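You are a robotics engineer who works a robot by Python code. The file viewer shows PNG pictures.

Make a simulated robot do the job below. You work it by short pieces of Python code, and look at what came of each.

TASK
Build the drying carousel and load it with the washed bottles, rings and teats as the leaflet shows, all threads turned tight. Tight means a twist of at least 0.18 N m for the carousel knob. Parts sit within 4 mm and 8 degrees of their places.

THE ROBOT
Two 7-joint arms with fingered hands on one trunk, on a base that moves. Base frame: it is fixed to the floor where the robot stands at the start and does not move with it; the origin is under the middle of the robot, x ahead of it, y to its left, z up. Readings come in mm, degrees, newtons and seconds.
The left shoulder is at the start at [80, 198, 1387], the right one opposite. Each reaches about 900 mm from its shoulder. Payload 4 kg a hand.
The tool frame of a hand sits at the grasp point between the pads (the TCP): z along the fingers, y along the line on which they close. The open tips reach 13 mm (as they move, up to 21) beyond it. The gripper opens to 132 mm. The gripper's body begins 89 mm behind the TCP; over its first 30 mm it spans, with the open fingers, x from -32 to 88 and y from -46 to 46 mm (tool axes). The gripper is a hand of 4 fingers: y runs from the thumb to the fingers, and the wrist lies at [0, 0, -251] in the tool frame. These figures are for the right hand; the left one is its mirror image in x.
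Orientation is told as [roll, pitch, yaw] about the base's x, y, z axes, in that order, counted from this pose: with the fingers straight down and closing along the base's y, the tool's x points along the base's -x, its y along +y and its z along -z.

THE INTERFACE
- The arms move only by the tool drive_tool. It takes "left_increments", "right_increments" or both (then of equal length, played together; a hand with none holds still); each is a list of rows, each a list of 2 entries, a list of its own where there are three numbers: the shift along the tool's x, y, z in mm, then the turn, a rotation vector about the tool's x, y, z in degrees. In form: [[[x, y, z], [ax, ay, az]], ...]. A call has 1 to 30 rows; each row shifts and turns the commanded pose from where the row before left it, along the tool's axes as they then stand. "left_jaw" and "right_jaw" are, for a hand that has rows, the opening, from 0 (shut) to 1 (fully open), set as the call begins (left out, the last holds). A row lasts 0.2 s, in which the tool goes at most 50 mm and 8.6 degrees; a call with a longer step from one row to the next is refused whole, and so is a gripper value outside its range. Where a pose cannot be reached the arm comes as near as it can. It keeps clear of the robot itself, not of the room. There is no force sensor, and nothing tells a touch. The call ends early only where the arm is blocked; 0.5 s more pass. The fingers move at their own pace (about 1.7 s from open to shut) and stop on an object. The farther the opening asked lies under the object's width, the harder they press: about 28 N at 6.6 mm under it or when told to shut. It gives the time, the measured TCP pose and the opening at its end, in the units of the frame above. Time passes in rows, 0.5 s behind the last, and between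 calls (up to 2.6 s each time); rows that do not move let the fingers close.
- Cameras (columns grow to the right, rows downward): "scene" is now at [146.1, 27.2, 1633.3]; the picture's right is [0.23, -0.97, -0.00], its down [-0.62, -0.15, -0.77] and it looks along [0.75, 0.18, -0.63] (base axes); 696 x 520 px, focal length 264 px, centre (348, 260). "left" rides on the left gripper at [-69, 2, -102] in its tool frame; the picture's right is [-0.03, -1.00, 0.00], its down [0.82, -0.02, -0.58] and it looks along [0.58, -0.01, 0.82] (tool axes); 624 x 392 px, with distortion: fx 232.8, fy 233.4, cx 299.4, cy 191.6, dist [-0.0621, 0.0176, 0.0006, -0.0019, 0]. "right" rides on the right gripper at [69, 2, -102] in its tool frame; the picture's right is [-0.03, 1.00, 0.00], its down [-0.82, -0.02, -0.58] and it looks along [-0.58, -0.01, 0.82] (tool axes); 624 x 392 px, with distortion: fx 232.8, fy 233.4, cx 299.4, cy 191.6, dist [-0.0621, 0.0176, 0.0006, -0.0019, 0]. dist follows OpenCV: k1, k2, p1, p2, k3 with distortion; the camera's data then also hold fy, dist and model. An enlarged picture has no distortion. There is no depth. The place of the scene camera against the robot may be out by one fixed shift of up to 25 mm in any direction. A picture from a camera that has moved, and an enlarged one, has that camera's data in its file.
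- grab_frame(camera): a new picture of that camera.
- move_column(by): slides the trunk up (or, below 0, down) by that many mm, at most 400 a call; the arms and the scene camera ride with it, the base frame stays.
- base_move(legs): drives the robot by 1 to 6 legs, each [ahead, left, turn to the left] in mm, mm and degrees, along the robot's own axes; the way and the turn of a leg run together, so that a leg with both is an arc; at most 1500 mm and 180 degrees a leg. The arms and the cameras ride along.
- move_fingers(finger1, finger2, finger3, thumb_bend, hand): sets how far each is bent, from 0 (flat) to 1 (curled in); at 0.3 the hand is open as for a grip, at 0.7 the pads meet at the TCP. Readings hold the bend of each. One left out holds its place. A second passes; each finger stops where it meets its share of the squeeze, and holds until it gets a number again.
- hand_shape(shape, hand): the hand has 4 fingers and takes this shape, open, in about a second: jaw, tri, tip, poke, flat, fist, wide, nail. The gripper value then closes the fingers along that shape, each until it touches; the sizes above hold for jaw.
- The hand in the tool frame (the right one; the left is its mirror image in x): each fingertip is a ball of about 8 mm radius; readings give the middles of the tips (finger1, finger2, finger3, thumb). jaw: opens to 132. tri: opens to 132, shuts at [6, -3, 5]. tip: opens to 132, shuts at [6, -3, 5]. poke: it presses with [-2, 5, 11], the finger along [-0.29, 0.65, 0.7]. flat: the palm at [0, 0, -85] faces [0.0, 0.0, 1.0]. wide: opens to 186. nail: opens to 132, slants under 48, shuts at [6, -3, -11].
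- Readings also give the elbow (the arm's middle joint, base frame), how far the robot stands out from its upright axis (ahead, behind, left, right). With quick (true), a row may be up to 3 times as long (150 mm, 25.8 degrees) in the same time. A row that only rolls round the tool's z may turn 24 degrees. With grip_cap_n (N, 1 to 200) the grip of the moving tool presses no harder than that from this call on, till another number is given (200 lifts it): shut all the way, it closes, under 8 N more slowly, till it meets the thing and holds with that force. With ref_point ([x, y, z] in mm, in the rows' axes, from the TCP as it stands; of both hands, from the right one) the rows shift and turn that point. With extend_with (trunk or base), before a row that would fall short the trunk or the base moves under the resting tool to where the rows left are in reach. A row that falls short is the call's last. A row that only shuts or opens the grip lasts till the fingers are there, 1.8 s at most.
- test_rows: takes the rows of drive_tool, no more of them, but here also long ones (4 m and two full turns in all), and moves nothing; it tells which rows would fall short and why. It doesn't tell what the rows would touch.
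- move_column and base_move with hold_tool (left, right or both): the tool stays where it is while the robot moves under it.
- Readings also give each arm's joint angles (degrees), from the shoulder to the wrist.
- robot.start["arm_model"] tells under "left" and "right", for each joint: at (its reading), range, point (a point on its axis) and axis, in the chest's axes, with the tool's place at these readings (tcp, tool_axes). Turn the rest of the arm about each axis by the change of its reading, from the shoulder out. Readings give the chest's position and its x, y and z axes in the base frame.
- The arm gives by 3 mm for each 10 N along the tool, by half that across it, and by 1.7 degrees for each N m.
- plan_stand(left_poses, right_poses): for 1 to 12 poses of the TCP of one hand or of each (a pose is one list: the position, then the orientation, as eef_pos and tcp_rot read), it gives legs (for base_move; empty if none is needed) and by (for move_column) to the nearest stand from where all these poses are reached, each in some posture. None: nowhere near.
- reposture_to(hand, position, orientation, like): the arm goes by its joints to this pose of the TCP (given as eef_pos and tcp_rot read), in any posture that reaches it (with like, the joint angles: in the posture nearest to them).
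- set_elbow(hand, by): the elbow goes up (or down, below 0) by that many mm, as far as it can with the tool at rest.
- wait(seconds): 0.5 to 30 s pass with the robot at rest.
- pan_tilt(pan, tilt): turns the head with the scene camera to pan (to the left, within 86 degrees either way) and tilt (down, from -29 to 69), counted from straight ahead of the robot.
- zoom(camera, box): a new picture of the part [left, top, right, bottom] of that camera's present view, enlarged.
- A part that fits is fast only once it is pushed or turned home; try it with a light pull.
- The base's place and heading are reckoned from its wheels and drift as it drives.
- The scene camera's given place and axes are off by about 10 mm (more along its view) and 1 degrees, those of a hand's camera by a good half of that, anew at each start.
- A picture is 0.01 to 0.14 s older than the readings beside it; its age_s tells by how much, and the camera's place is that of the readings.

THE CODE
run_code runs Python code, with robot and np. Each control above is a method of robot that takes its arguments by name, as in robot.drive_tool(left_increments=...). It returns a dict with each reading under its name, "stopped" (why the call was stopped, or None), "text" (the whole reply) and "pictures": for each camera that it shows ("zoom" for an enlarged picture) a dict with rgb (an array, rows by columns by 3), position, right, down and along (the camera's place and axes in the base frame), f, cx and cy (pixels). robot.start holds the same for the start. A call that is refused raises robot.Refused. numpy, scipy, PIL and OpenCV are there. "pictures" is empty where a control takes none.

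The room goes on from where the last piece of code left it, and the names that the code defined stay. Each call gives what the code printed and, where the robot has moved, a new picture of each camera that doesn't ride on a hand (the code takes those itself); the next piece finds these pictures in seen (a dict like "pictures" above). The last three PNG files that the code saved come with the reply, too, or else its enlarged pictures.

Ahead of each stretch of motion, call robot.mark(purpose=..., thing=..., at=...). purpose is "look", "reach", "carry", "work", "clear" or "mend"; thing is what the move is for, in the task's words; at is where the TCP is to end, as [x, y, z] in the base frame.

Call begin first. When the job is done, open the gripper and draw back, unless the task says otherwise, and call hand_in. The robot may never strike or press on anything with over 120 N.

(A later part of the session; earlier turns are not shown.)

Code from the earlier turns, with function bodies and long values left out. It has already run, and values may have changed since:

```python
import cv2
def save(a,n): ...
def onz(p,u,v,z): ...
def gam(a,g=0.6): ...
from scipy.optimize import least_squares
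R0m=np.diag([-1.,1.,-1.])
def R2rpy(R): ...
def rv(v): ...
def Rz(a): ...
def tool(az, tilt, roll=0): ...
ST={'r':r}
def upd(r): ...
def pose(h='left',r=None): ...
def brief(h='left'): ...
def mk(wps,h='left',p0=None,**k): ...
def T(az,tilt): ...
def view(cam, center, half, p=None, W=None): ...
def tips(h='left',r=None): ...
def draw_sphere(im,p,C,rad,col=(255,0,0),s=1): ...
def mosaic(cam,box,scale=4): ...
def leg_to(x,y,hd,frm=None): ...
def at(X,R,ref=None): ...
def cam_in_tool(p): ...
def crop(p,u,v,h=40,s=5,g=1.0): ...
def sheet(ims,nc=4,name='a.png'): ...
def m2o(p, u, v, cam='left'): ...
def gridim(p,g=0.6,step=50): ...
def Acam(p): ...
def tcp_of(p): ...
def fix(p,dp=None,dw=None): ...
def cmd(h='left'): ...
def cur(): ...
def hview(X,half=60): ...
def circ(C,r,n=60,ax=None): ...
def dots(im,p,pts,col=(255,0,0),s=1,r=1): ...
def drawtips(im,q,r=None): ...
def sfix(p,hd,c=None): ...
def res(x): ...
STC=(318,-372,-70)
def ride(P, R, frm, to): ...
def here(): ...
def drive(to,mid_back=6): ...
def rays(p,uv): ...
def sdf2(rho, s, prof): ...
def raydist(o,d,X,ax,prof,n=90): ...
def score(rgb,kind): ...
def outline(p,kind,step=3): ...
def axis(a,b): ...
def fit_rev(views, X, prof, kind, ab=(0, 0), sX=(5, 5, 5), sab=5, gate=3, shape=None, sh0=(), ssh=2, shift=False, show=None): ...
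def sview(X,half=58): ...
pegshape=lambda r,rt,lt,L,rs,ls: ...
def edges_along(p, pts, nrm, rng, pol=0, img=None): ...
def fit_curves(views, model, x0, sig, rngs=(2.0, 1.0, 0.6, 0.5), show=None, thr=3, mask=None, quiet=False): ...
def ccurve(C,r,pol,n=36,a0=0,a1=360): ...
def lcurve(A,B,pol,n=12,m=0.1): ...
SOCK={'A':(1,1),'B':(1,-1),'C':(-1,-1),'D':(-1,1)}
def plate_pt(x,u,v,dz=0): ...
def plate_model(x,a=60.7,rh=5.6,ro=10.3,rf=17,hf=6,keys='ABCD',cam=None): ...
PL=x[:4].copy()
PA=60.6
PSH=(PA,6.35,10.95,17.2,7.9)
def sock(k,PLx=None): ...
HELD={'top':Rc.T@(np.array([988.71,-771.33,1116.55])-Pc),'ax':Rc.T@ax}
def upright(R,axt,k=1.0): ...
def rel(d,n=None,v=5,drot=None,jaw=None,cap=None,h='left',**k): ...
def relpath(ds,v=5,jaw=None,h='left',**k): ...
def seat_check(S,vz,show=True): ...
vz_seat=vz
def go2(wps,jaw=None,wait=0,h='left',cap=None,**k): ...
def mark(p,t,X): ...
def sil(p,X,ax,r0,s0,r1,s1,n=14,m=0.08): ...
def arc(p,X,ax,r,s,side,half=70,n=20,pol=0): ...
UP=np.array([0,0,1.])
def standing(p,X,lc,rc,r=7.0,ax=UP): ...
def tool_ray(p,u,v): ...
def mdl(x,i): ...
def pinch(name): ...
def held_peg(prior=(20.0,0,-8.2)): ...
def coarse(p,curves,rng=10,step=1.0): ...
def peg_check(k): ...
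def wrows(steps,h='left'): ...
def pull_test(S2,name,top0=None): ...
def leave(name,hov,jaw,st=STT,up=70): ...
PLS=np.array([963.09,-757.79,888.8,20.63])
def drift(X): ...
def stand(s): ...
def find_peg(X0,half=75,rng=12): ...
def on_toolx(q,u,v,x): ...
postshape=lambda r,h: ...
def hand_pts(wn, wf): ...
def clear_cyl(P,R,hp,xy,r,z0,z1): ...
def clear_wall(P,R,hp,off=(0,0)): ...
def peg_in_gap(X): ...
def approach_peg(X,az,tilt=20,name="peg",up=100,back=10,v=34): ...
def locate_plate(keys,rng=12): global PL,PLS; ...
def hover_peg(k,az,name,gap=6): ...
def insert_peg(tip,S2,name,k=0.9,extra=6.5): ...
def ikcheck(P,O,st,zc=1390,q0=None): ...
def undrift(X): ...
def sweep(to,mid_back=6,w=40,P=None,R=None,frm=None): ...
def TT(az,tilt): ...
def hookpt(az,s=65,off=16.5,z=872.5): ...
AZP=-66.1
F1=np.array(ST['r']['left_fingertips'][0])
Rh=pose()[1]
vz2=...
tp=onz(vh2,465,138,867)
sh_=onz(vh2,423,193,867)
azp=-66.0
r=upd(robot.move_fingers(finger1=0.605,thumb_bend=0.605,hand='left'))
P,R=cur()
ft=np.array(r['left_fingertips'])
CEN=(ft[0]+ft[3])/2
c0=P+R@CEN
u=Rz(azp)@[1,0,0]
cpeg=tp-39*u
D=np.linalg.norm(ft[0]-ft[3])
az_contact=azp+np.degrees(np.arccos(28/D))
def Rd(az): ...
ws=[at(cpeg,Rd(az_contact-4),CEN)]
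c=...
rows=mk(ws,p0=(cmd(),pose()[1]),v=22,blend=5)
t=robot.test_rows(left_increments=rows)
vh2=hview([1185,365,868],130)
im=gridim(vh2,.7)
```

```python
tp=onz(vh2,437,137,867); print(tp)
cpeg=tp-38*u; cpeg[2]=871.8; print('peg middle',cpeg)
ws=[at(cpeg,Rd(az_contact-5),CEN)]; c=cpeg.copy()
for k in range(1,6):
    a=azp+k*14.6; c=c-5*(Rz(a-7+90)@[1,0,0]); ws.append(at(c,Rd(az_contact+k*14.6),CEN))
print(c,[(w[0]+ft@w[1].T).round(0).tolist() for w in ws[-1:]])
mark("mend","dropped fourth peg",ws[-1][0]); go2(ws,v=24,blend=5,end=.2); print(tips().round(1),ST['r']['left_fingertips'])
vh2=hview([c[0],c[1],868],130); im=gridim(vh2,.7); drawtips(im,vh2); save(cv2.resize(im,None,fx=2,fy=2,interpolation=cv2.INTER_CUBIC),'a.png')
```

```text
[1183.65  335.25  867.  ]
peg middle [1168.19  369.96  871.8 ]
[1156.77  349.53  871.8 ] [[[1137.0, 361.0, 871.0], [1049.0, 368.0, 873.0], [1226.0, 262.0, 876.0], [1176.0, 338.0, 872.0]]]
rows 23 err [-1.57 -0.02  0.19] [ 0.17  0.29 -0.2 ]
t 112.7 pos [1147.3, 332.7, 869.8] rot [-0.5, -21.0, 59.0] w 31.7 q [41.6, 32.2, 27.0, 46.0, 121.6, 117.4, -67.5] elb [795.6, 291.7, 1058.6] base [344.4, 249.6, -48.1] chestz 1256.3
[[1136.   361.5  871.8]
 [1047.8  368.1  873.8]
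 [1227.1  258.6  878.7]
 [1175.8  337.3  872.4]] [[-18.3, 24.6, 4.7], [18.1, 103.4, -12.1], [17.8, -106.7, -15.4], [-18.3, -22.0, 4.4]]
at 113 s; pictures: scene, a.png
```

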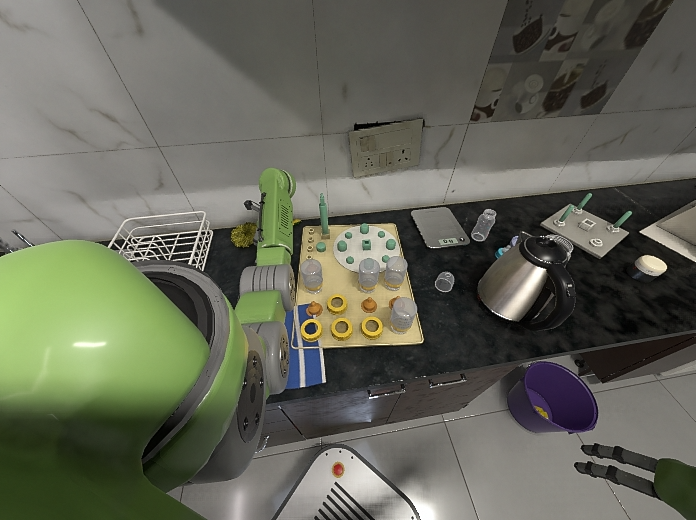

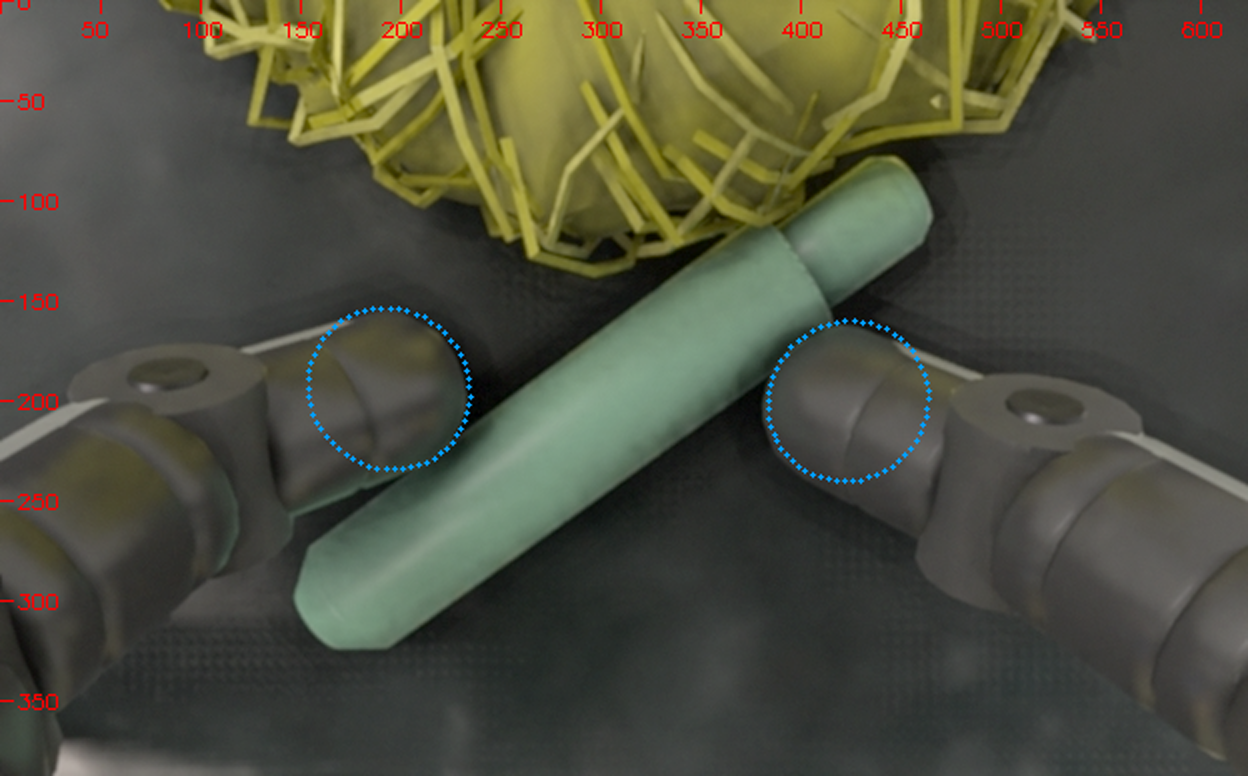

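```python
def fit_lying(views,top,az,shape_free=False,sz=1.0,gate=3,show=None):
    x0=np.r_[top,az,7.1,77.5,5.3,13.5]; sig=np.r_[4,4,sz,4,(.3,3,.4,2) if shape_free else (.01,.01,.01,.01)]; x=x0.copy()
    if not shape_free: x0[4:]=x[4:]=PEGD
    allr=[outline(p,'green') for p in views]
    def dist(x,i,d): return raydist(views[i]['position'],d,x[:3],-(Rz(x[3])@[1,0,0]),[(0,0),(4.2,0),(x[4],-4.7),(x[4],-x[5]+x[7]),(x[6],-x[5]+x[7]),(x[6],-x[5]+1.2),(x[6]-1.2,-x[5]),(0,-x[5])])
    for g in (gate,gate/2,.7):
        sel=[]
        for i,(p,uv) in enumerate(zip(views,allr)):
            d=rays(p,uv); k=np.where(np.abs(dist(x,i,d))<g)[0]; k=k[::max(1,len(k)//250)]; sel.append((d[k],uv[k]))
        def f(x):
            e=np.concatenate([dist(x,i,d)/.25 for i,(d,_) in enumerate(sel)]); return np.r_[np.sign(e)*np.sqrt(2*(np.sqrt(1+e*e)-1)),3*(x-x0)/sig]
        s=least_squares(f,x,jac=lambda x:np.stack([(f(x+e*.02)-f(x-e*.02))/.04 for e in np.eye(len(x))],1),max_nfev=12); x=s.x
    print('lying',x,[len(d) for d,_ in sel],np.median(np.abs(s.fun))*.25)
    if show is not None:
        im=gam(views[0]['rgb'],.7).copy()
        for u_,v_ in sel[0][1]: cv2.circle(im,(int(u_),int(v_)),1,(255,0,0),-1)
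        show.append(im)
    return x
top=onz(vh2,157,311,867); tp=onz(vh2,457,93,867); az=np.degrees(np.arctan2(*(tp-top)[1::-1])); print(top,tp,az,np.linalg.norm(tp-top))
sh=[]; x=fit_lying([vh2],top,az,True,0.3,show=sh); save(sh[0],'a.png'); PEGD=x[4:].copy(); LY=x.copy(); vh_ly=vh2
u=Rz(x[3])@[1,0,0]
for tilt in (45,50,55):
    w=at(x[:3]+15*u+[0,0,2],TT(x[3],tilt),[18,0,5])
    for zc in (1256,1200): print(tilt,zc,ikcheck(*w,here(),zc,[50,10,30,70,150,60,-100]))
```

```text
[1114.38  345.29  867.  ] [1193.6   352.97  867.  ] 5.534620699493786 79.593558885033
lying [1115.17  345.24  867.01    5.5     7.14   78.14    5.08   13.98] [218] 0.04646919737902551
45 1256 (array([  49.,   -1.,   37.,   78.,  153.,   81., -109.]), np.float64(0.0), array([667., 326., 974.]))
45 1200 (array([  49.,   -1.,   44.,   79.,  150.,   91., -113.]), np.float64(0.0), array([682., 326., 934.]))
50 1256 (array([  49.,   -4.,   35.,   81.,  156.,   74., -106.]), np.float64(0.0), array([649., 325., 964.]))
50 1200 (array([  49.,   -4.,   41.,   83.,  152.,   84., -110.]), np.float64(0.0), array([664., 325., 922.]))
55 1256 (array([  49.,   -7.,   33.,   84.,  157.,   66., -103.]), np.float64(0.0), array([632., 325., 956.]))
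55 1200 (array([  49.,   -6.,   39.,   87.,  154.,   76., -107.]), np.float64(0.0), array([647., 325., 912.]))
at 113 s; pictures: a.png
```

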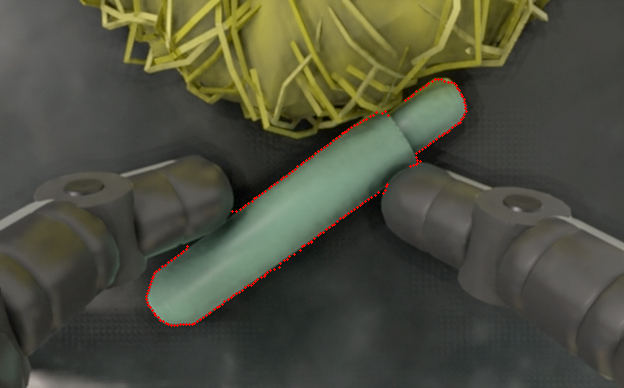

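```python
P,R=cur(); c0=P+R@CEN
w0=at(c0+[0,0,3],Rz(-5)@R,CEN); w1=at(c0+[-4,-3,42],Rz(-10)@R,CEN)
mark("mend","dropped fourth peg",w1[0]); go2([w0,w1],v=16,blend=4,end=.8)
vh=hview(LY[:3]+38*u,120); x=fit_lying([vh],LY[:3],LY[3],sz=3,gate=5); LY=x.copy(); u=Rz(x[3])@[1,0,0]
w=at([*(x[:3]+16*u)[:2],868.3+22],TT(x[3],50),[18,0,5])
go2([w],v=40,jaw=0.22,cap=12); print(ST['r']['left_fingertips'])
vh=hview(LY[:3]+30*u,120); sh=[]; x=fit_lying([vh],LY[:3],LY[3],sz=3,gate=4,show=sh); drawtips(sh[0],vh); save(cv2.resize(sh[0],None,fx=2,fy=2),'a.png')
print(tips().round(1),vh['P'],cmd())
```

```text
rows 6 err [-0.84  0.43 -0.58] [ 0.   -0.31  0.18]
t 114.4 pos [1140.1, 332.1, 911.7] rot [-0.6, -21.2, 49.2] w 31.8 q [42.2, 26.2, 36.6, 50.4, 119.9, 123.8, -83.1] elb [781.2, 299.8, 1059.1] base [344.4, 249.6, -48.1] chestz 1256.3
lying [1115.38  344.81  866.67    5.51    7.14   78.14    5.08   13.98] [178] 0.0536562688068128
rows 10 err [1.19 0.61 0.5 ] [-0.02  0.2   0.09]
t 116.8 pos [1140.2, 347.7, 907.8] rot [0.0, -49.8, 5.6] w 28.4 q [49.3, -3.4, 36.4, 83.0, 154.3, 78.2, -107.9] elb [658.5, 322.7, 967.8] base [344.4, 249.6, -48.1] chestz 1256.3
[[-18.7, 18.6, 4.5], [17.5, 21.9, 5.7], [17.3, -21.3, 4.7], [-18.1, -21.0, 5.3]]
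lying [1115.8   345.15  866.42    5.55    7.14   78.14    5.08   13.98] [197] 0.06347738435545125
[[1153.8  367.7  919.2]
 [1131.2  368.8  890.8]
 [1134.7  325.8  891.6]
 [1157.9  328.3  918.2]] [1139.69  347.09  907.44] [1138.55  346.79  907.38]
at 117 s; pictures: scene, a.png
```

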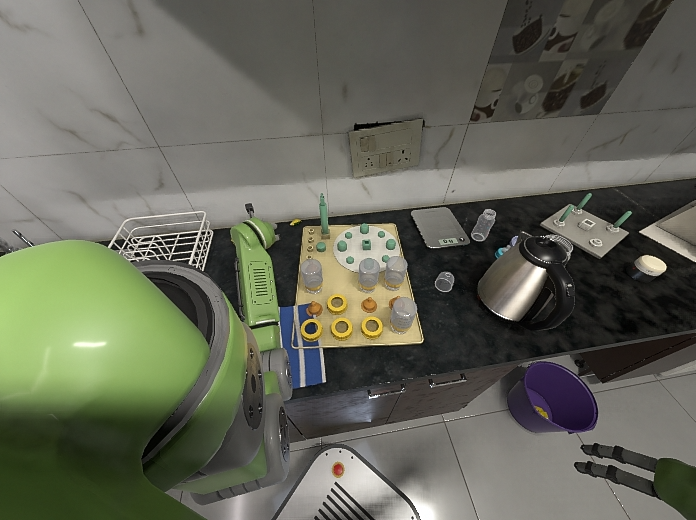

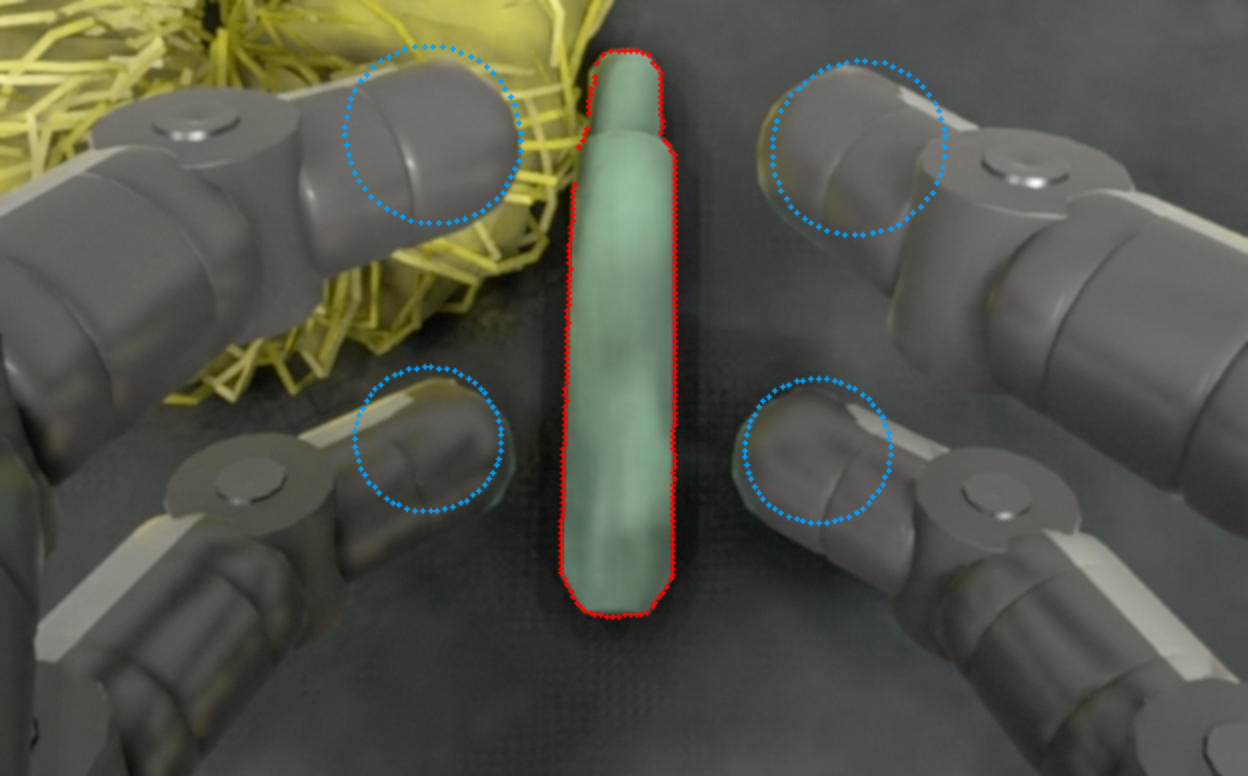

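```python
LY=x.copy(); u=Rz(x[3])@[1,0,0]
w=at([*(x[:3]+16*u)[:2],866.6],TT(x[3],50),[18.5,0,5]); mark("mend","dropped fourth peg",w[0])
go2([w],v=9,end=.2); print(tips().round(1),cmd()-cur()[0],ST['r']['left_fingertips'])
r=upd(robot.move_fingers(finger2=0.70,finger3=0.70,hand='left')); print(r['left_fingertips'],r['left_bend'])
v1=hview(LY[:3]+30*u,120); x1=fit_lying([v1],LY[:3],LY[3],sz=3,gate=3); print(v1['R'].T@(x1[:3]+16*u-v1['P']))
P,R=cur(); go2([(P+[0,0,15],R)],v=7); print(ST['r']['left_fingertips'])
v2=hview(LY[:3]+30*u+[0,0,15],120); x2=fit_lying([v2],x1[:3]+[0,0,15],LY[3],sz=3,gate=3); print(v2['R'].T@(x2[:3]+16*u-v2['P']))
sheet([gam(v1['rgb'],.7),gam(v2['rgb'],.7)],2)
```

```text
rows 5 err [0.15 1.43 2.41] [0.   0.   0.05]
t 118.0 pos [1139.9, 348.9, 886.4] rot [0.0, -50.0, 5.6] w 29.2 q [49.4, -3.4, 34.3, 82.0, 155.7, 74.1, -106.2] elb [650.6, 322.9, 964.3] base [344.4, 249.6, -48.1] chestz 1255.5
[[1152.6  372.3  896.9]
 [1130.6  370.1  869.6]
 [1134.7  325.8  869.4]
 [1157.5  327.2  897. ]] [ 0.24 -1.15 -2.91] [[-17.6, 22.0, 4.7], [17.5, 22.0, 5.3], [17.8, -22.5, 5.3], [-18.0, -23.3, 5.0]]
[[-17.6, 22.0, 4.7], [17.8, 21.4, 5.7], [17.2, -20.7, 6.1], [-18.0, -23.3, 5.0]] [0.61, 0.62, 0.62, 0.61]
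lying [1115.94  345.2   865.51    5.53    7.14   78.14    5.08   13.98] [217] 0.0726108625042913
[22.48  0.64  8.07]
rows 5 err [ 0.49  1.74 -0.47] [0.05 0.19 0.01]
t 120.2 pos [1140.7, 349.0, 902.5] rot [0.0, -49.9, 5.5] w 29.5 q [49.6, -3.3, 36.0, 82.7, 154.7, 77.5, -107.8] elb [660.4, 324.9, 969.0] base [344.4, 249.6, -48.1] chestz 1256.4
[[-17.6, 22.0, 4.7], [18.1, 19.6, 6.2], [17.4, -19.8, 6.3], [-18.0, -23.3, 5.0]]
lying [1116.34  344.52  866.53    5.59    7.14   78.14    5.08   13.98] [200] 0.07231608539198775
[34.28 -1.21 16.73]
at 120 s; pictures: scene, a.png
```

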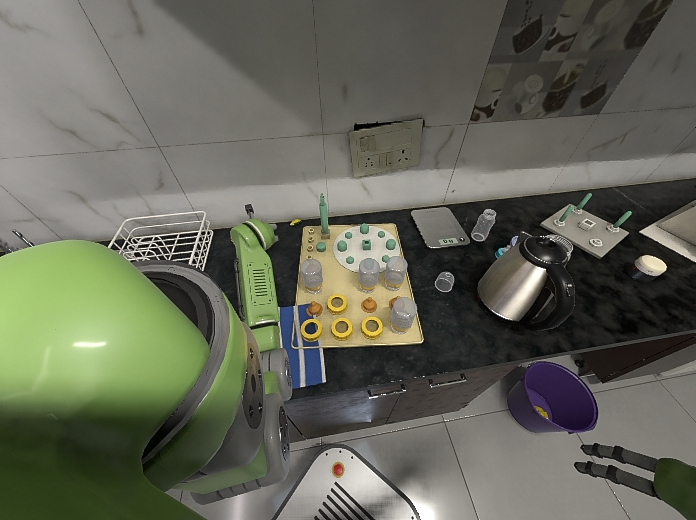

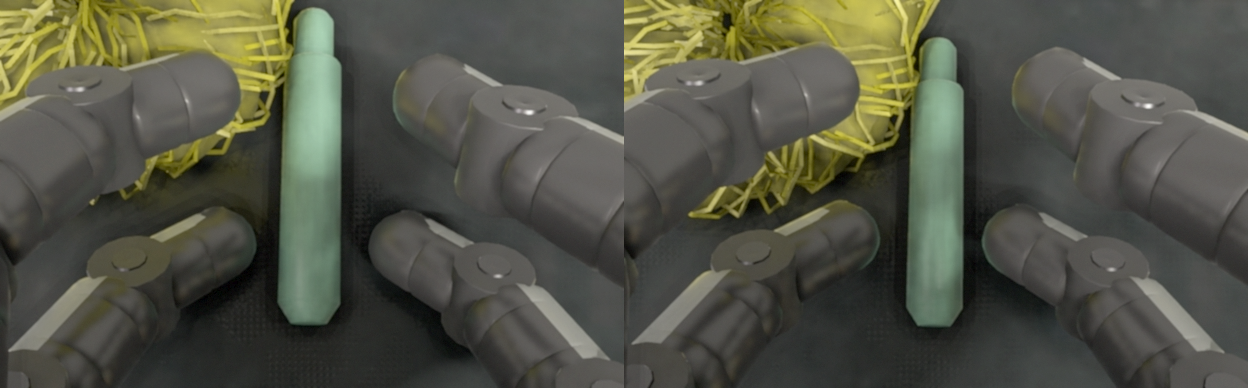

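```python
LY=x2.copy(); u=Rz(LY[3])@[1,0,0]
P,R=cur(); ft=np.array(ST['r']['left_fingertips']); print((P+ft@R.T).round(1),cmd()-P)
w=at([*(LY[:3]+17*u)[:2],870.6],TT(LY[3],50),[18,0,5])
go2([w],v=7,end=.2); print(tips().round(1),cmd()-cur()[0],ST['r']['left_fingertips'])
r=upd(robot.move_fingers(finger2=0.70,finger3=0.70,hand='left')); print(r['left_fingertips'],r['left_bend'],tips().round(1))
v1=hview(LY[:3]+30*u,120); x1=fit_lying([v1],LY[:3],LY[3],sz=3,gate=3); print(v1['R'].T@(x1[:3]+16*u-v1['P']))
save(cv2.resize(gam(v1['rgb'],.7),None,fx=2,fy=2),'a.png')
```

```text
[[1153.8  371.9  913.4]
 [1132.3  367.4  885.2]
 [1136.6  328.3  885.7]
 [1158.6  326.9  913.6]] [-0.56 -0.88  0.04]
rows 5 err [ 0.34 -0.83 -0.  ] [-0.01  0.1   0.01]
t 121.5 pos [1141.3, 346.1, 887.6] rot [0.0, -49.9, 5.6] w 29.5 q [49.2, -3.3, 34.5, 81.9, 155.4, 74.6, -106.2] elb [650.9, 324.3, 964.1] base [344.4, 249.6, -48.1] chestz 1256.4
[[1154.   369.5  898. ]
 [1132.5  364.9  869.8]
 [1136.9  325.8  870.2]
 [1158.9  324.4  898.1]] [-0.13  0.32 -0.24] [[-17.6, 22.0, 4.7], [18.1, 19.6, 6.2], [17.4, -19.8, 6.3], [-18.0, -23.3, 5.0]]
[[-17.6, 22.0, 4.7], [17.5, 9.4, 5.8], [18.7, -16.0, 7.5], [-18.0, -23.3, 5.0]] [0.61, 0.68, 0.65, 0.61] [[1152.5  371.1  898.2]
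 [1132.1  356.4  870.7]
 [1135.1  331.2  868.7]
 [1157.4  326.   898.3]]
lying [1115.69  342.12  865.31    6.24    7.14   78.14    5.08   13.98] [203] 0.06242118970235441
[23.44 -2.59  8.18]
at 123 s; pictures: scene, a.png
```

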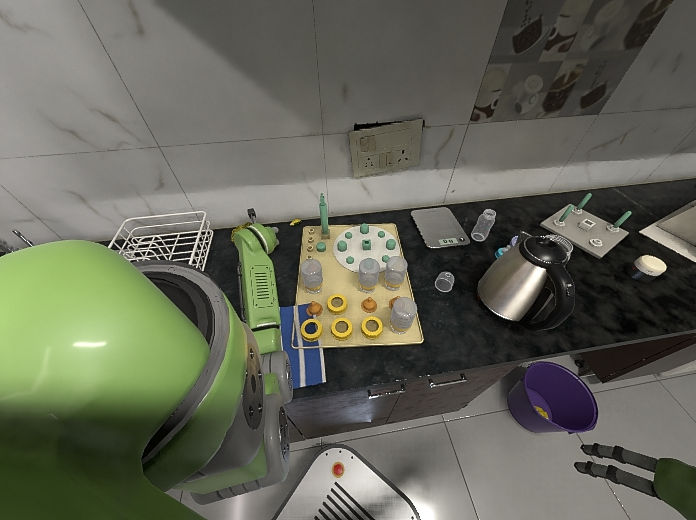

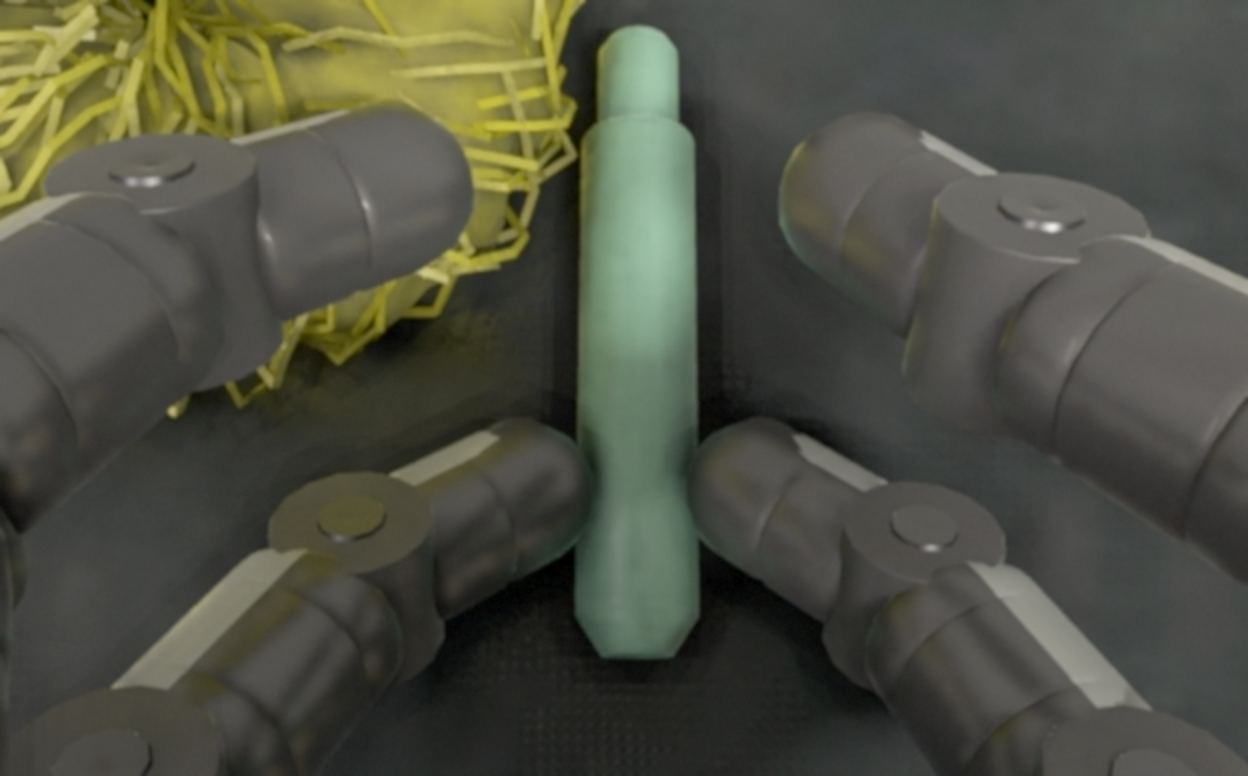

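```python
def lyfit_tool(v,top,az,pitch=0):
    # peg of any attitude, in the world
    x0=np.r_[top,az,pitch]; sig=np.array([2,2,2,3,6.]); x=x0.copy(); uv=outline(v,'green'); d=rays(v,uv)
    ax=lambda x:-(Rz(x[3])@rv([0,x[4],0])@[1,0,0])
    for g in (4,2,.7):
        k=np.where(np.abs(raydist(v['position'],d,x[:3],ax(x),PEG2))<g)[0]; k=k[::max(1,len(k)//250)]
        def f(x):
            e=raydist(v['position'],d[k],x[:3],ax(x),PEG2)/.25; return np.r_[np.sign(e)*np.sqrt(2*(np.sqrt(1+e*e)-1)),3*(x-x0)/sig]
        x=least_squares(f,x,jac=lambda x:np.stack([(f(x+e*.02)-f(x-e*.02))/.04 for e in np.eye(len(x))],1),max_nfev=12).x
    t=v['R'].T@(x[:3]-v['P']); a=v['R'].T@ax(x); pp=np.array([18,t[1],5]); cl=t+a*((pp-t)@a); print('peg',x,'top in tool',t,'ax',a,'closest to pinch',cl,len(k)); return x,t,a
PEG2=[(0,0),(4.2,0),(7.14,-4.7),(7.14,-64.16),(5.08,-64.16),(5.08,-76.9),(3.9,-78.14),(0,-78.14)]
lyfit_tool(v1,x1[:3],x1[3])
P,R=cur(); go2([(P+[0,0,12],R)],v=6); print(ST['r']['left_fingertips'])
v2=hview(LY[:3]+30*u+[0,0,12],120); x2,t2,a2=lyfit_tool(v2,x1[:3]+[0,0,12],x1[3])
sheet([gam(v1['rgb'],.7),gam(v2['rgb'],.7)],2)
```

```text
peg [1115.69  342.11  864.9     6.25   -0.33] top in tool [34.07 -2.61 -3.79] ax [ 0.65 -0.01 -0.76] closest to pinch [22.97 -2.41  9.23] 203
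rows 5 err [ 1.41  1.89 -1.65] [-0.02 -0.02  0.02]
t 124.1 pos [1141.4, 349.3, 898.5] rot [0.0, -49.9, 5.6] w 29.5 q [49.4, -3.4, 35.7, 82.5, 154.9, 76.7, -107.3] elb [656.6, 323.0, 966.9] base [344.4, 249.6, -48.1] chestz 1256.4
[[-17.6, 22.0, 4.7], [19.0, 8.7, 4.6], [18.2, -16.7, 7.3], [-18.0, -23.3, 5.0]]
peg [1116.    340.    877.1    11.29    2.31] top in tool [33.56 -5.39 -4.74] ax [ 0.61 -0.1  -0.79] closest to pinch [23.11 -3.71  8.75] 193
at 124 s; pictures: scene, a.png
```

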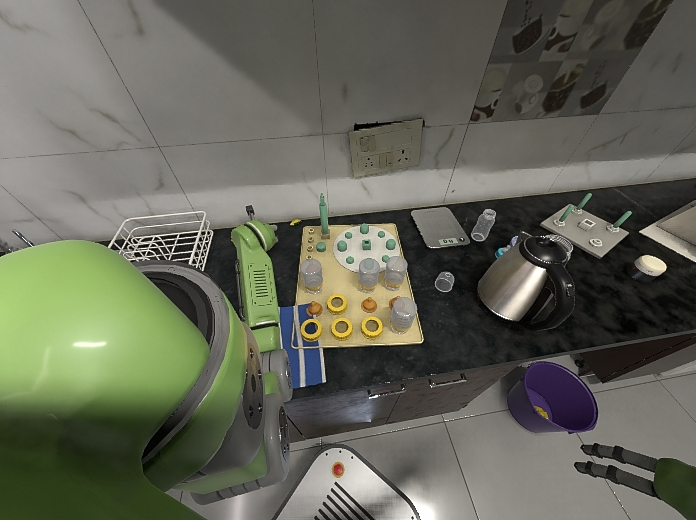

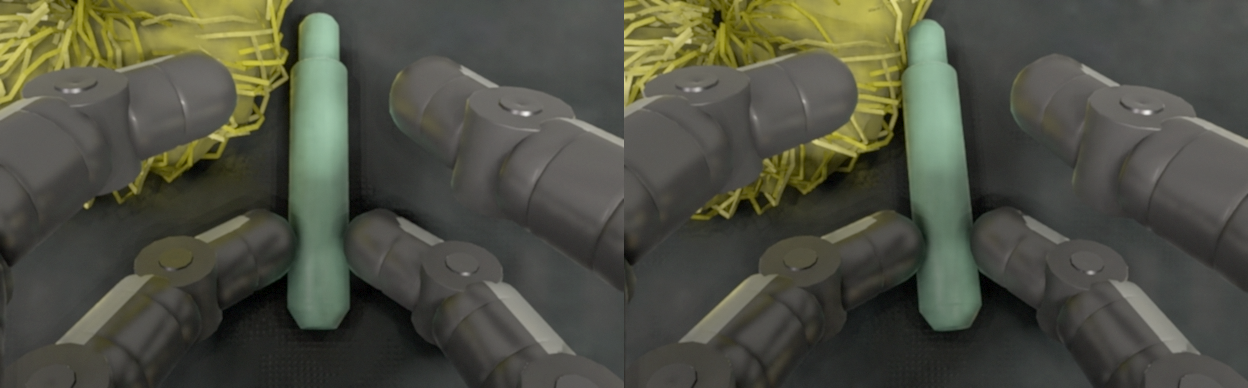

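```python
r=upd(robot.wait(seconds=2)); print(r['time'],r['left_fingertips'])
v3=hview(LY[:3]+30*u+[0,0,12],120); x3,t3,a3=lyfit_tool(v3,x2[:3],x2[3],x2[4])
sheet([gam(v2['rgb'],.7),gam(v3['rgb'],.7)],2)
```

```text
126.1 [[-17.6, 22.0, 4.7], [19.0, 8.7, 4.6], [18.2, -16.7, 7.3], [-18.0, -23.3, 5.0]]
peg [1116.21  339.25  877.42   12.31    2.41] top in tool [33.42 -5.95 -4.92] ax [ 0.61 -0.12 -0.79] closest to pinch [23.01 -3.96  8.57] 198
at 126 s; pictures: scene, a.png
```

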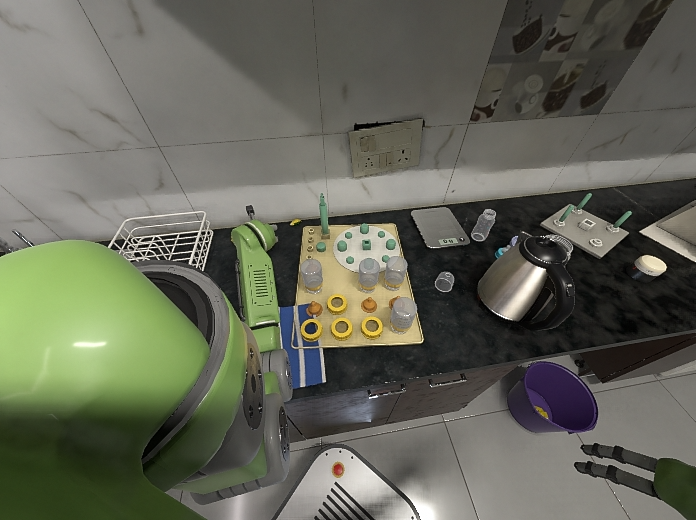

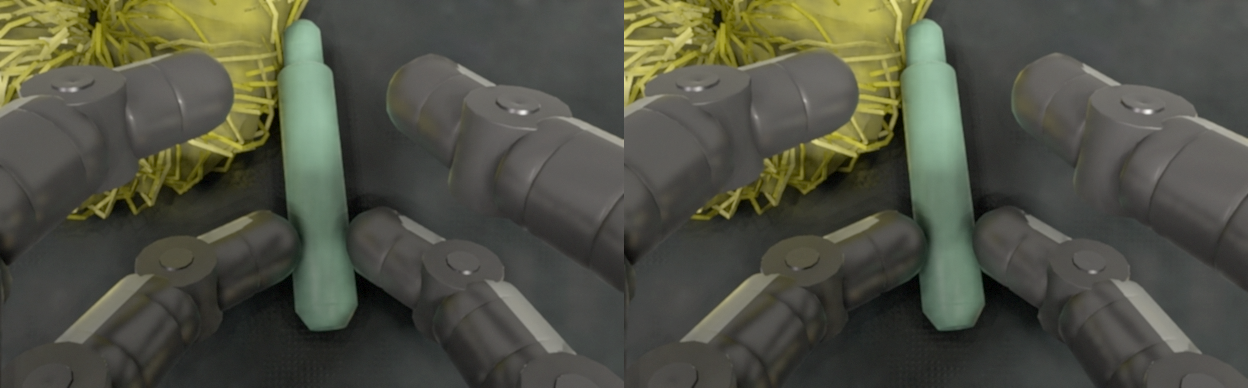

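```python
P,R=cur(); PN=np.array([18,0,5.])
ws=[at([1120,345,945],TT(5,48),PN),at([1105,342,990],tool(5,38,-90),PN),at([1095,335,985],T(3,24),PN)]
rows=mk(ws,p0=(cmd(),pose()[1]),v=44,blend=60); t=robot.test_rows(left_increments=rows[:30]); print(len(rows),t['text'])
if 'every row is in reach' in t:
    mark("mend","dropped fourth peg",ws[-1][0]); go2(ws,v=44,blend=60,start=.25,end=.2); print(ST['r']['left_fingertips'])
    P,R=cur(); v4=hview(P+R@(t3-35*a3),120); aw=v4['R']@a3; top=v4['P']+v4['R']@t3
    sh=[]; x=fit_rev([v4],top,PEG2,'green',ab=np.degrees(np.arctan(aw[:2]/aw[2])),sX=(1.5,1.5,1.5),sab=3,gate=4,show=sh)
    print(v4['R'].T@(x[:3]-v4['P']),v4['R'].T@axis(*x[3:5])); save(sh[0],'a.png')
```

```text
27 every row is in reach
left fingertips at the last pose, as now bent (base frame): [[1062.0, 311.0, 970.0], [1094.0, 326.0, 985.0], [1094.0, 352.0, 982.0], [1060.0, 356.0, 970.0]]
rows 27 err [-1.55  0.67  0.25] [ 0.18  0.01 -0.22]
t 132.0 pos [1075.0, 334.7, 982.5] rot [-0.2, 24.0, -177.3] w 29.6 q [49.3, 10.0, 42.0, 82.8, 122.4, 143.7, 34.3] elb [728.7, 326.1, 1021.5] base [344.4, 249.6, -48.1] chestz 1263.3
[[-17.6, 22.0, 4.7], [18.2, 7.3, 4.3], [18.2, -16.7, 7.3], [-18.0, -23.3, 5.0]]
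fit [1102.92  343.21  999.5    14.08    7.66] sd [1.13 0.2  0.41 0.99 0.24] n [218] rms 0.14
[33.76 -6.21 -3.7 ] [ 0.62 -0.12 -0.78]
at 132 s; pictures: scene, a.png
```

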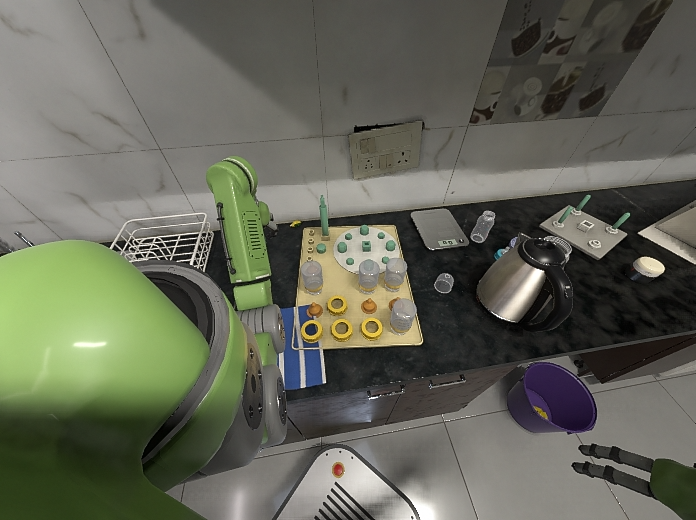

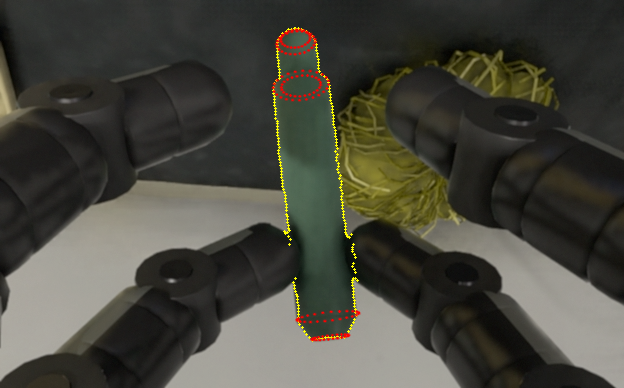

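```python
PEGPROF=PEG2; PEGL=78.14
HELD.update(top=v4['R'].T@(x[:3]-v4['P']),ax=v4['R'].T@axis(*x[3:5])); HELD['tip']=HELD['top']-PEGL*HELD['ax']
hovC=at([1005,-745,1135],T(-45,24)); mark("mend","dropped fourth peg",drift(hovC[0]))
r=upd(robot.move_column(by=132)); brief()
wT=ride(drift(hovC[0]),hovC[1],here(),stand(STC)); print(wT[0])
go2([wT],v=34); print(ST['r']['left_fingertips'])
for o in sweep(stand(STC),10,30): print(o)
```

```text
t 134.1 pos [1075.0, 334.7, 1114.0] rot [-0.3, 24.0, -177.4] w 29.6 q [49.3, 9.8, 42.6, 82.4, 122.4, 143.6, 34.4] elb [730.5, 322.1, 1156.8] base [344.4, 249.6, -48.1] chestz 1393.1
[1103.95  167.01 1132.25]
rows 8 err [0.55 1.19 2.25] [-0.37 -0.38 -0.22]
t 136.2 pos [1104.5, 168.2, 1134.5] rot [0.2, 24.5, 155.3] w 29.6 q [34.9, 22.0, 37.4, 73.2, 132.0, 139.0, 28.0] elb [765.7, 272.1, 1183.9] base [344.4, 249.6, -48.1] chestz 1394.3
[[-17.6, 22.0, 4.7], [18.2, 7.3, 4.3], [18.2, -16.7, 7.3], [-18.0, -23.3, 5.0]]
(1111, 40, 'wall', 87, 'cab', 42)
(1098, -71, 'wall', 91, 'cab', 43)
(1080, -182, 'wall', 100, 'cab', 47)
(1057, -292, 'wall', 114, 'cab', 55)
(1048, -403, 'wall', 114, 'cab', 47)
(1035, -513, 'wall', 119, 'cab', 43)
(1016, -622, 'wall', 129, 'cab', 42)
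(992, -731, 'wall', 144, 'cab', 44)
at 136 s; pictures: scene
```

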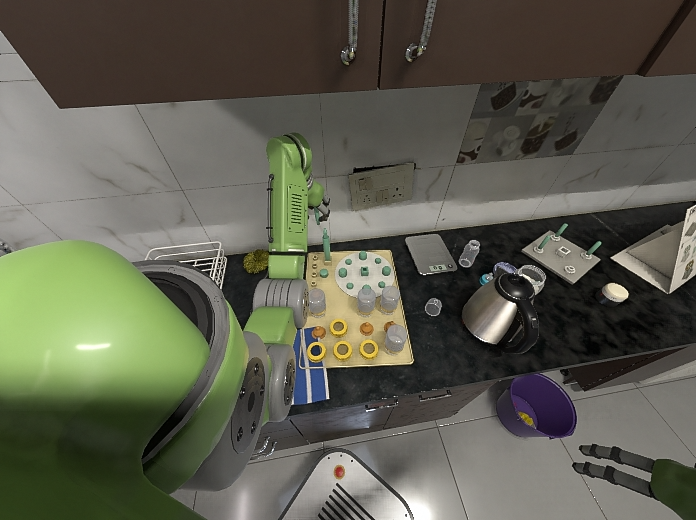

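```python
mark("carry","fourth peg",drift(hovC[0])); r=drive(stand((316,-362,-70)),10); print(r['left_fingertips'])
def plate_model2(x,pegs,free,cam):
    out=plate_model(x,*PSH,keys=free,cam=cam)
    for k in pegs:
        C=plate_pt(x,PA*SOCK[k][0],PA*SOCK[k][1]); az=np.degrees(np.arctan2(*(C-cam)[1::-1]))
        out+=[ccurve(C-[0,0,PSH[4]],PSH[3],0,24,az+100,az+260),ccurve(C,PSH[2],0,16,az+110,az+250)]
    return out
def plate_edges(x,half=102,dz=-14.5):
    c=[plate_pt(x,a*half,b*half,dz) for a,b in ((1,1),(1,-1),(-1,-1),(-1,1))]
    return [lcurve(c[0],c[1],0,20),lcurve(c[1],c[2],0,20)]
def locate_plate(free,pegs='',rng=16,extra=None):
    global PL,PLS
    vs=sview(PL[:3]); sh=[]
    md=lambda x,i=0:plate_model2(x,pegs,free,vs['position'])+(extra(x) if extra else [])
    d,sc=coarse(vs,md(PLS),rng); print('coarse',d,sc)
    xs=fit_curves([vs],md,PLS+[*d,0],[3,3,.05,1.5],rngs=(1.5,1,.6),show=sh)
    PLS=xs+[2.1,0.3,0,0.5]; PL=PLS+[1.2,-1.2,0,0]
    print('PLS',PLS); return sh[0]
im=locate_plate('D','BC'); P,R=cur(); v4=hview(P+R@(HELD['top']-35*HELD['ax']),120); sheet([im,v4['rgb']],2)
```

```text
[[232.3, -204.9, -10.22], [273.9, -142.5, -10.22]] took 4.600000000000023
t 140.8 pos [1007.7, -718.3, 1133.7] rot [0.1, 24.4, 134.9] w 29.6 q [34.9, 22.1, 37.4, 73.0, 131.9, 139.1, 28.0] elb [724.4, -504.8, 1184.4] base [321.1, -377.4, -68.3] chestz 1392.7
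[[-17.6, 22.0, 4.7], [18.2, 7.3, 4.3], [18.2, -16.7, 7.3], [-18.0, -23.3, 5.0]]
coarse [ 8. 10.  0.] 5.840104717859668
curves [ 976.58 -744.44  888.8    21.86] sd [0.15 0.16 0.05 0.1 ] n 158 med 0.49
PLS [ 978.68 -744.14  888.8    22.36]
at 141 s; pictures: scene, a.png
```

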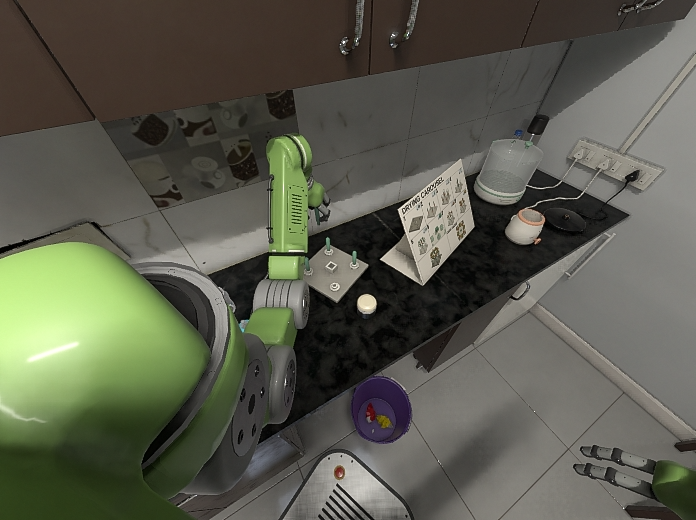

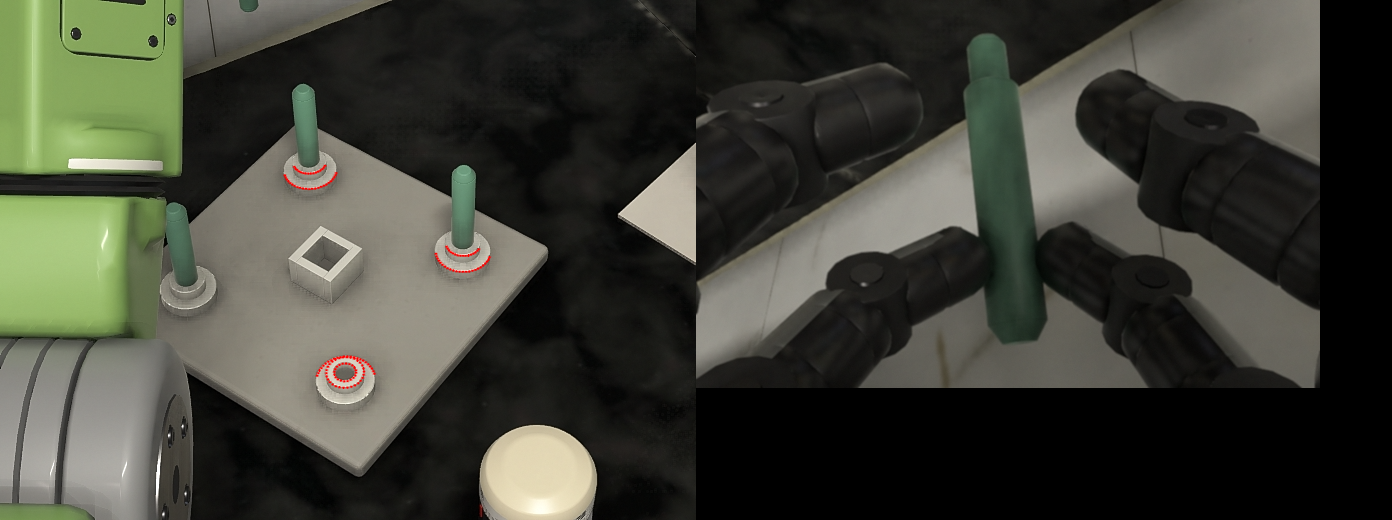

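```python
Rp=upright(T(-40,38),HELD['ax']); w=at(sock('D')+[0,0,7],Rp,HELD['tip']); print(w[0],R2rpy(Rp),ikcheck(*w,here(),1392))
hp=hand_pts(30,14); Q=w[0]-[0,0,24]+hp[:,:3]@Rp.T; print('lowest hand point when seated',(Q[:,2]-hp[:,3]).min(), 'socket clearance',clear_cyl(w[0]-[0,0,24],Rp,hp,sock('D'),17.5,860,889))
ws=[(w[0]+[10,-8,75],Rp),w]; t=robot.test_rows(left_increments=mk(ws,p0=(cmd(),pose()[1]),v=32,end=.08)); print(t['text'])
if 'every row is in reach' in t:
    mark("carry","fourth peg",w[0]); go2(ws,v=32,end=.08); tip,S2=peg_check('D'); print('cmd-meas',cmd()-cur()[0])
```

```text
[ 880.19 -699.36  949.47] [ -8.86  38.12 134.53] (array([ 20., -13.,  21., 103., 143.,  88.,  70.]), np.float64(0.0), array([ 547., -392., 1068.]))
lowest hand point when seated 899.6867001598788 socket clearance 23.361937321810075
every row is in reach
left fingertips at the last pose, as now bent (base frame): [[859.0, -708.0, 932.0], [888.0, -718.0, 956.0], [905.0, -699.0, 957.0], [887.0, -674.0, 938.0]]
rows 10 err [ 0.51 -0.64  1.53] [0.18 0.13 0.09]
t 143.8 pos [880.7, -700.0, 951.0] rot [-8.9, 37.9, 134.6] w 29.6 q [19.7, -11.6, 17.8, 105.6, 142.6, 88.7, 69.7] elb [550.8, -394.5, 1066.2] base [321.1, -377.4, -68.3] chestz 1393.3
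fit [ 904.28 -713.17  974.49   -0.23    0.33] sd [0.62 0.46 0.37 0.5  0.38] n [180, 134] rms 0.16
curves [ 906.44 -715.12  889.05] sd [0.54 0.4  0.48] n 86 med 0.89
socket moved [ 5.66 -2.76  0.25] tip-socket [-1.85  1.49  7.3 ] tilt [-0.23  0.33] tip in tool [-13.28   3.34  59.35]
cmd-meas [-1.36 -0.35 -1.61]
at 144 s; pictures: scene, a.png
```

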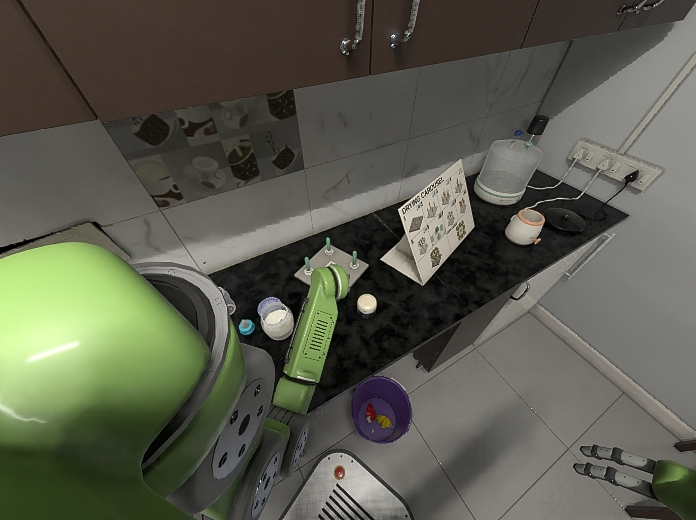

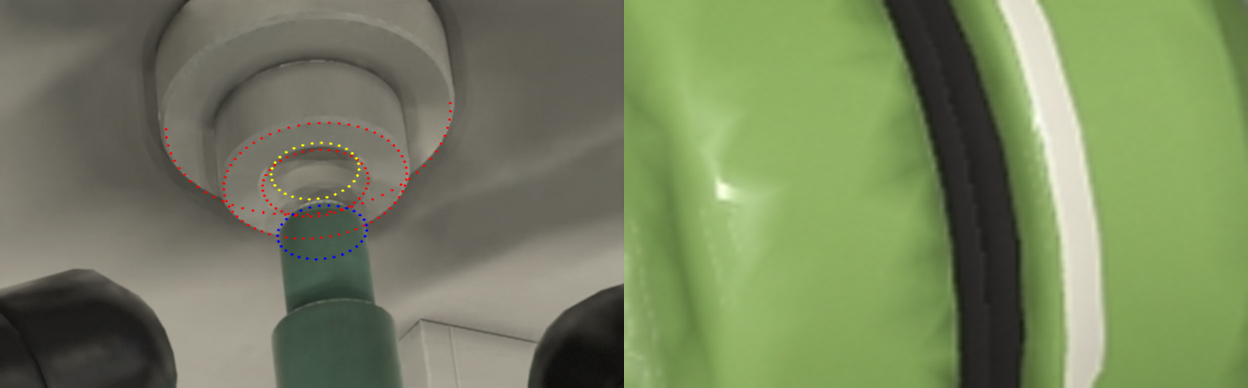

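```python
def sockm(p,S,rb,rf,hb):
    return sil(p,S,UP,rb,-hb+.5,rb,-1.2,10)+sil(p,S,UP,rf,-hb-5.5,rf,-hb-1,8)+[arc(p,S,UP,rb,-hb,-1,70,24,1)]
sh=[]
md=lambda x,i:sockm(vz_seat,x[:3],x[3],x[4],x[5])+sil(vz_seat,x[:3]+[x[7],x[8],0],UP,x[6],3,x[6],28,24)
xa=fit_curves([vz_seat],md,[1037.7,-804.6,889,11.2,17.5,8.2,7.2,0,0],[2,2,.01,.5,.5,.05,.4,.2,.2],rngs=(1,.6,.4,.3),thr=1.2,show=sh)
vzD=hview(S2+[0,0,4],60); P,R=vzD['P'],vzD['R']; ax=R@HELD['ax']; tip=P+R@HELD['tip']
xb=fit_curves([vzD],lambda x,i:sockm(vzD,x,xa[3],xa[4],xa[5]),S2+[-2,1.5,1.5],[4,4,4],rngs=(1.5,1,.6,.4,.3),thr=1.0,show=sh)
def pm(x,i=0): return sil(vzD,x,ax,xa[6],14.6,xa[6],32,24)+[arc(vzD,x,ax,xa[6],14,-1,65,24)]
xc=fit_curves([vzD],pm,tip,[3,3,3],rngs=(1.5,1,.6,.4,.3),thr=1.0,show=sh)
print('socket',xb,'tip',xc,'tip(outline)',tip,'tip-socket',xc-xb); sheet([gam(s,.8) for s in sh],2)
```

```text
curves [1037.79 -804.86  889.     11.28   17.64    8.2     7.2     0.03    0.03] sd [0.12 0.14 0.01 0.09 0.1  0.05 0.07 0.14 0.16] n 107 med 0.21
curves [ 904.99 -714.04  890.22] sd [0.49 0.35 0.53] n 61 med 0.25
curves [ 906.98 -715.38  894.78] sd [0.96 0.69 0.73] n 60 med 0.32
socket [ 904.99 -714.04  890.22] tip [ 906.98 -715.38  894.78] tip(outline) [ 904.59 -713.63  896.35] tip-socket [ 1.98 -1.34  4.56]
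at 144 s; pictures: a.png
```

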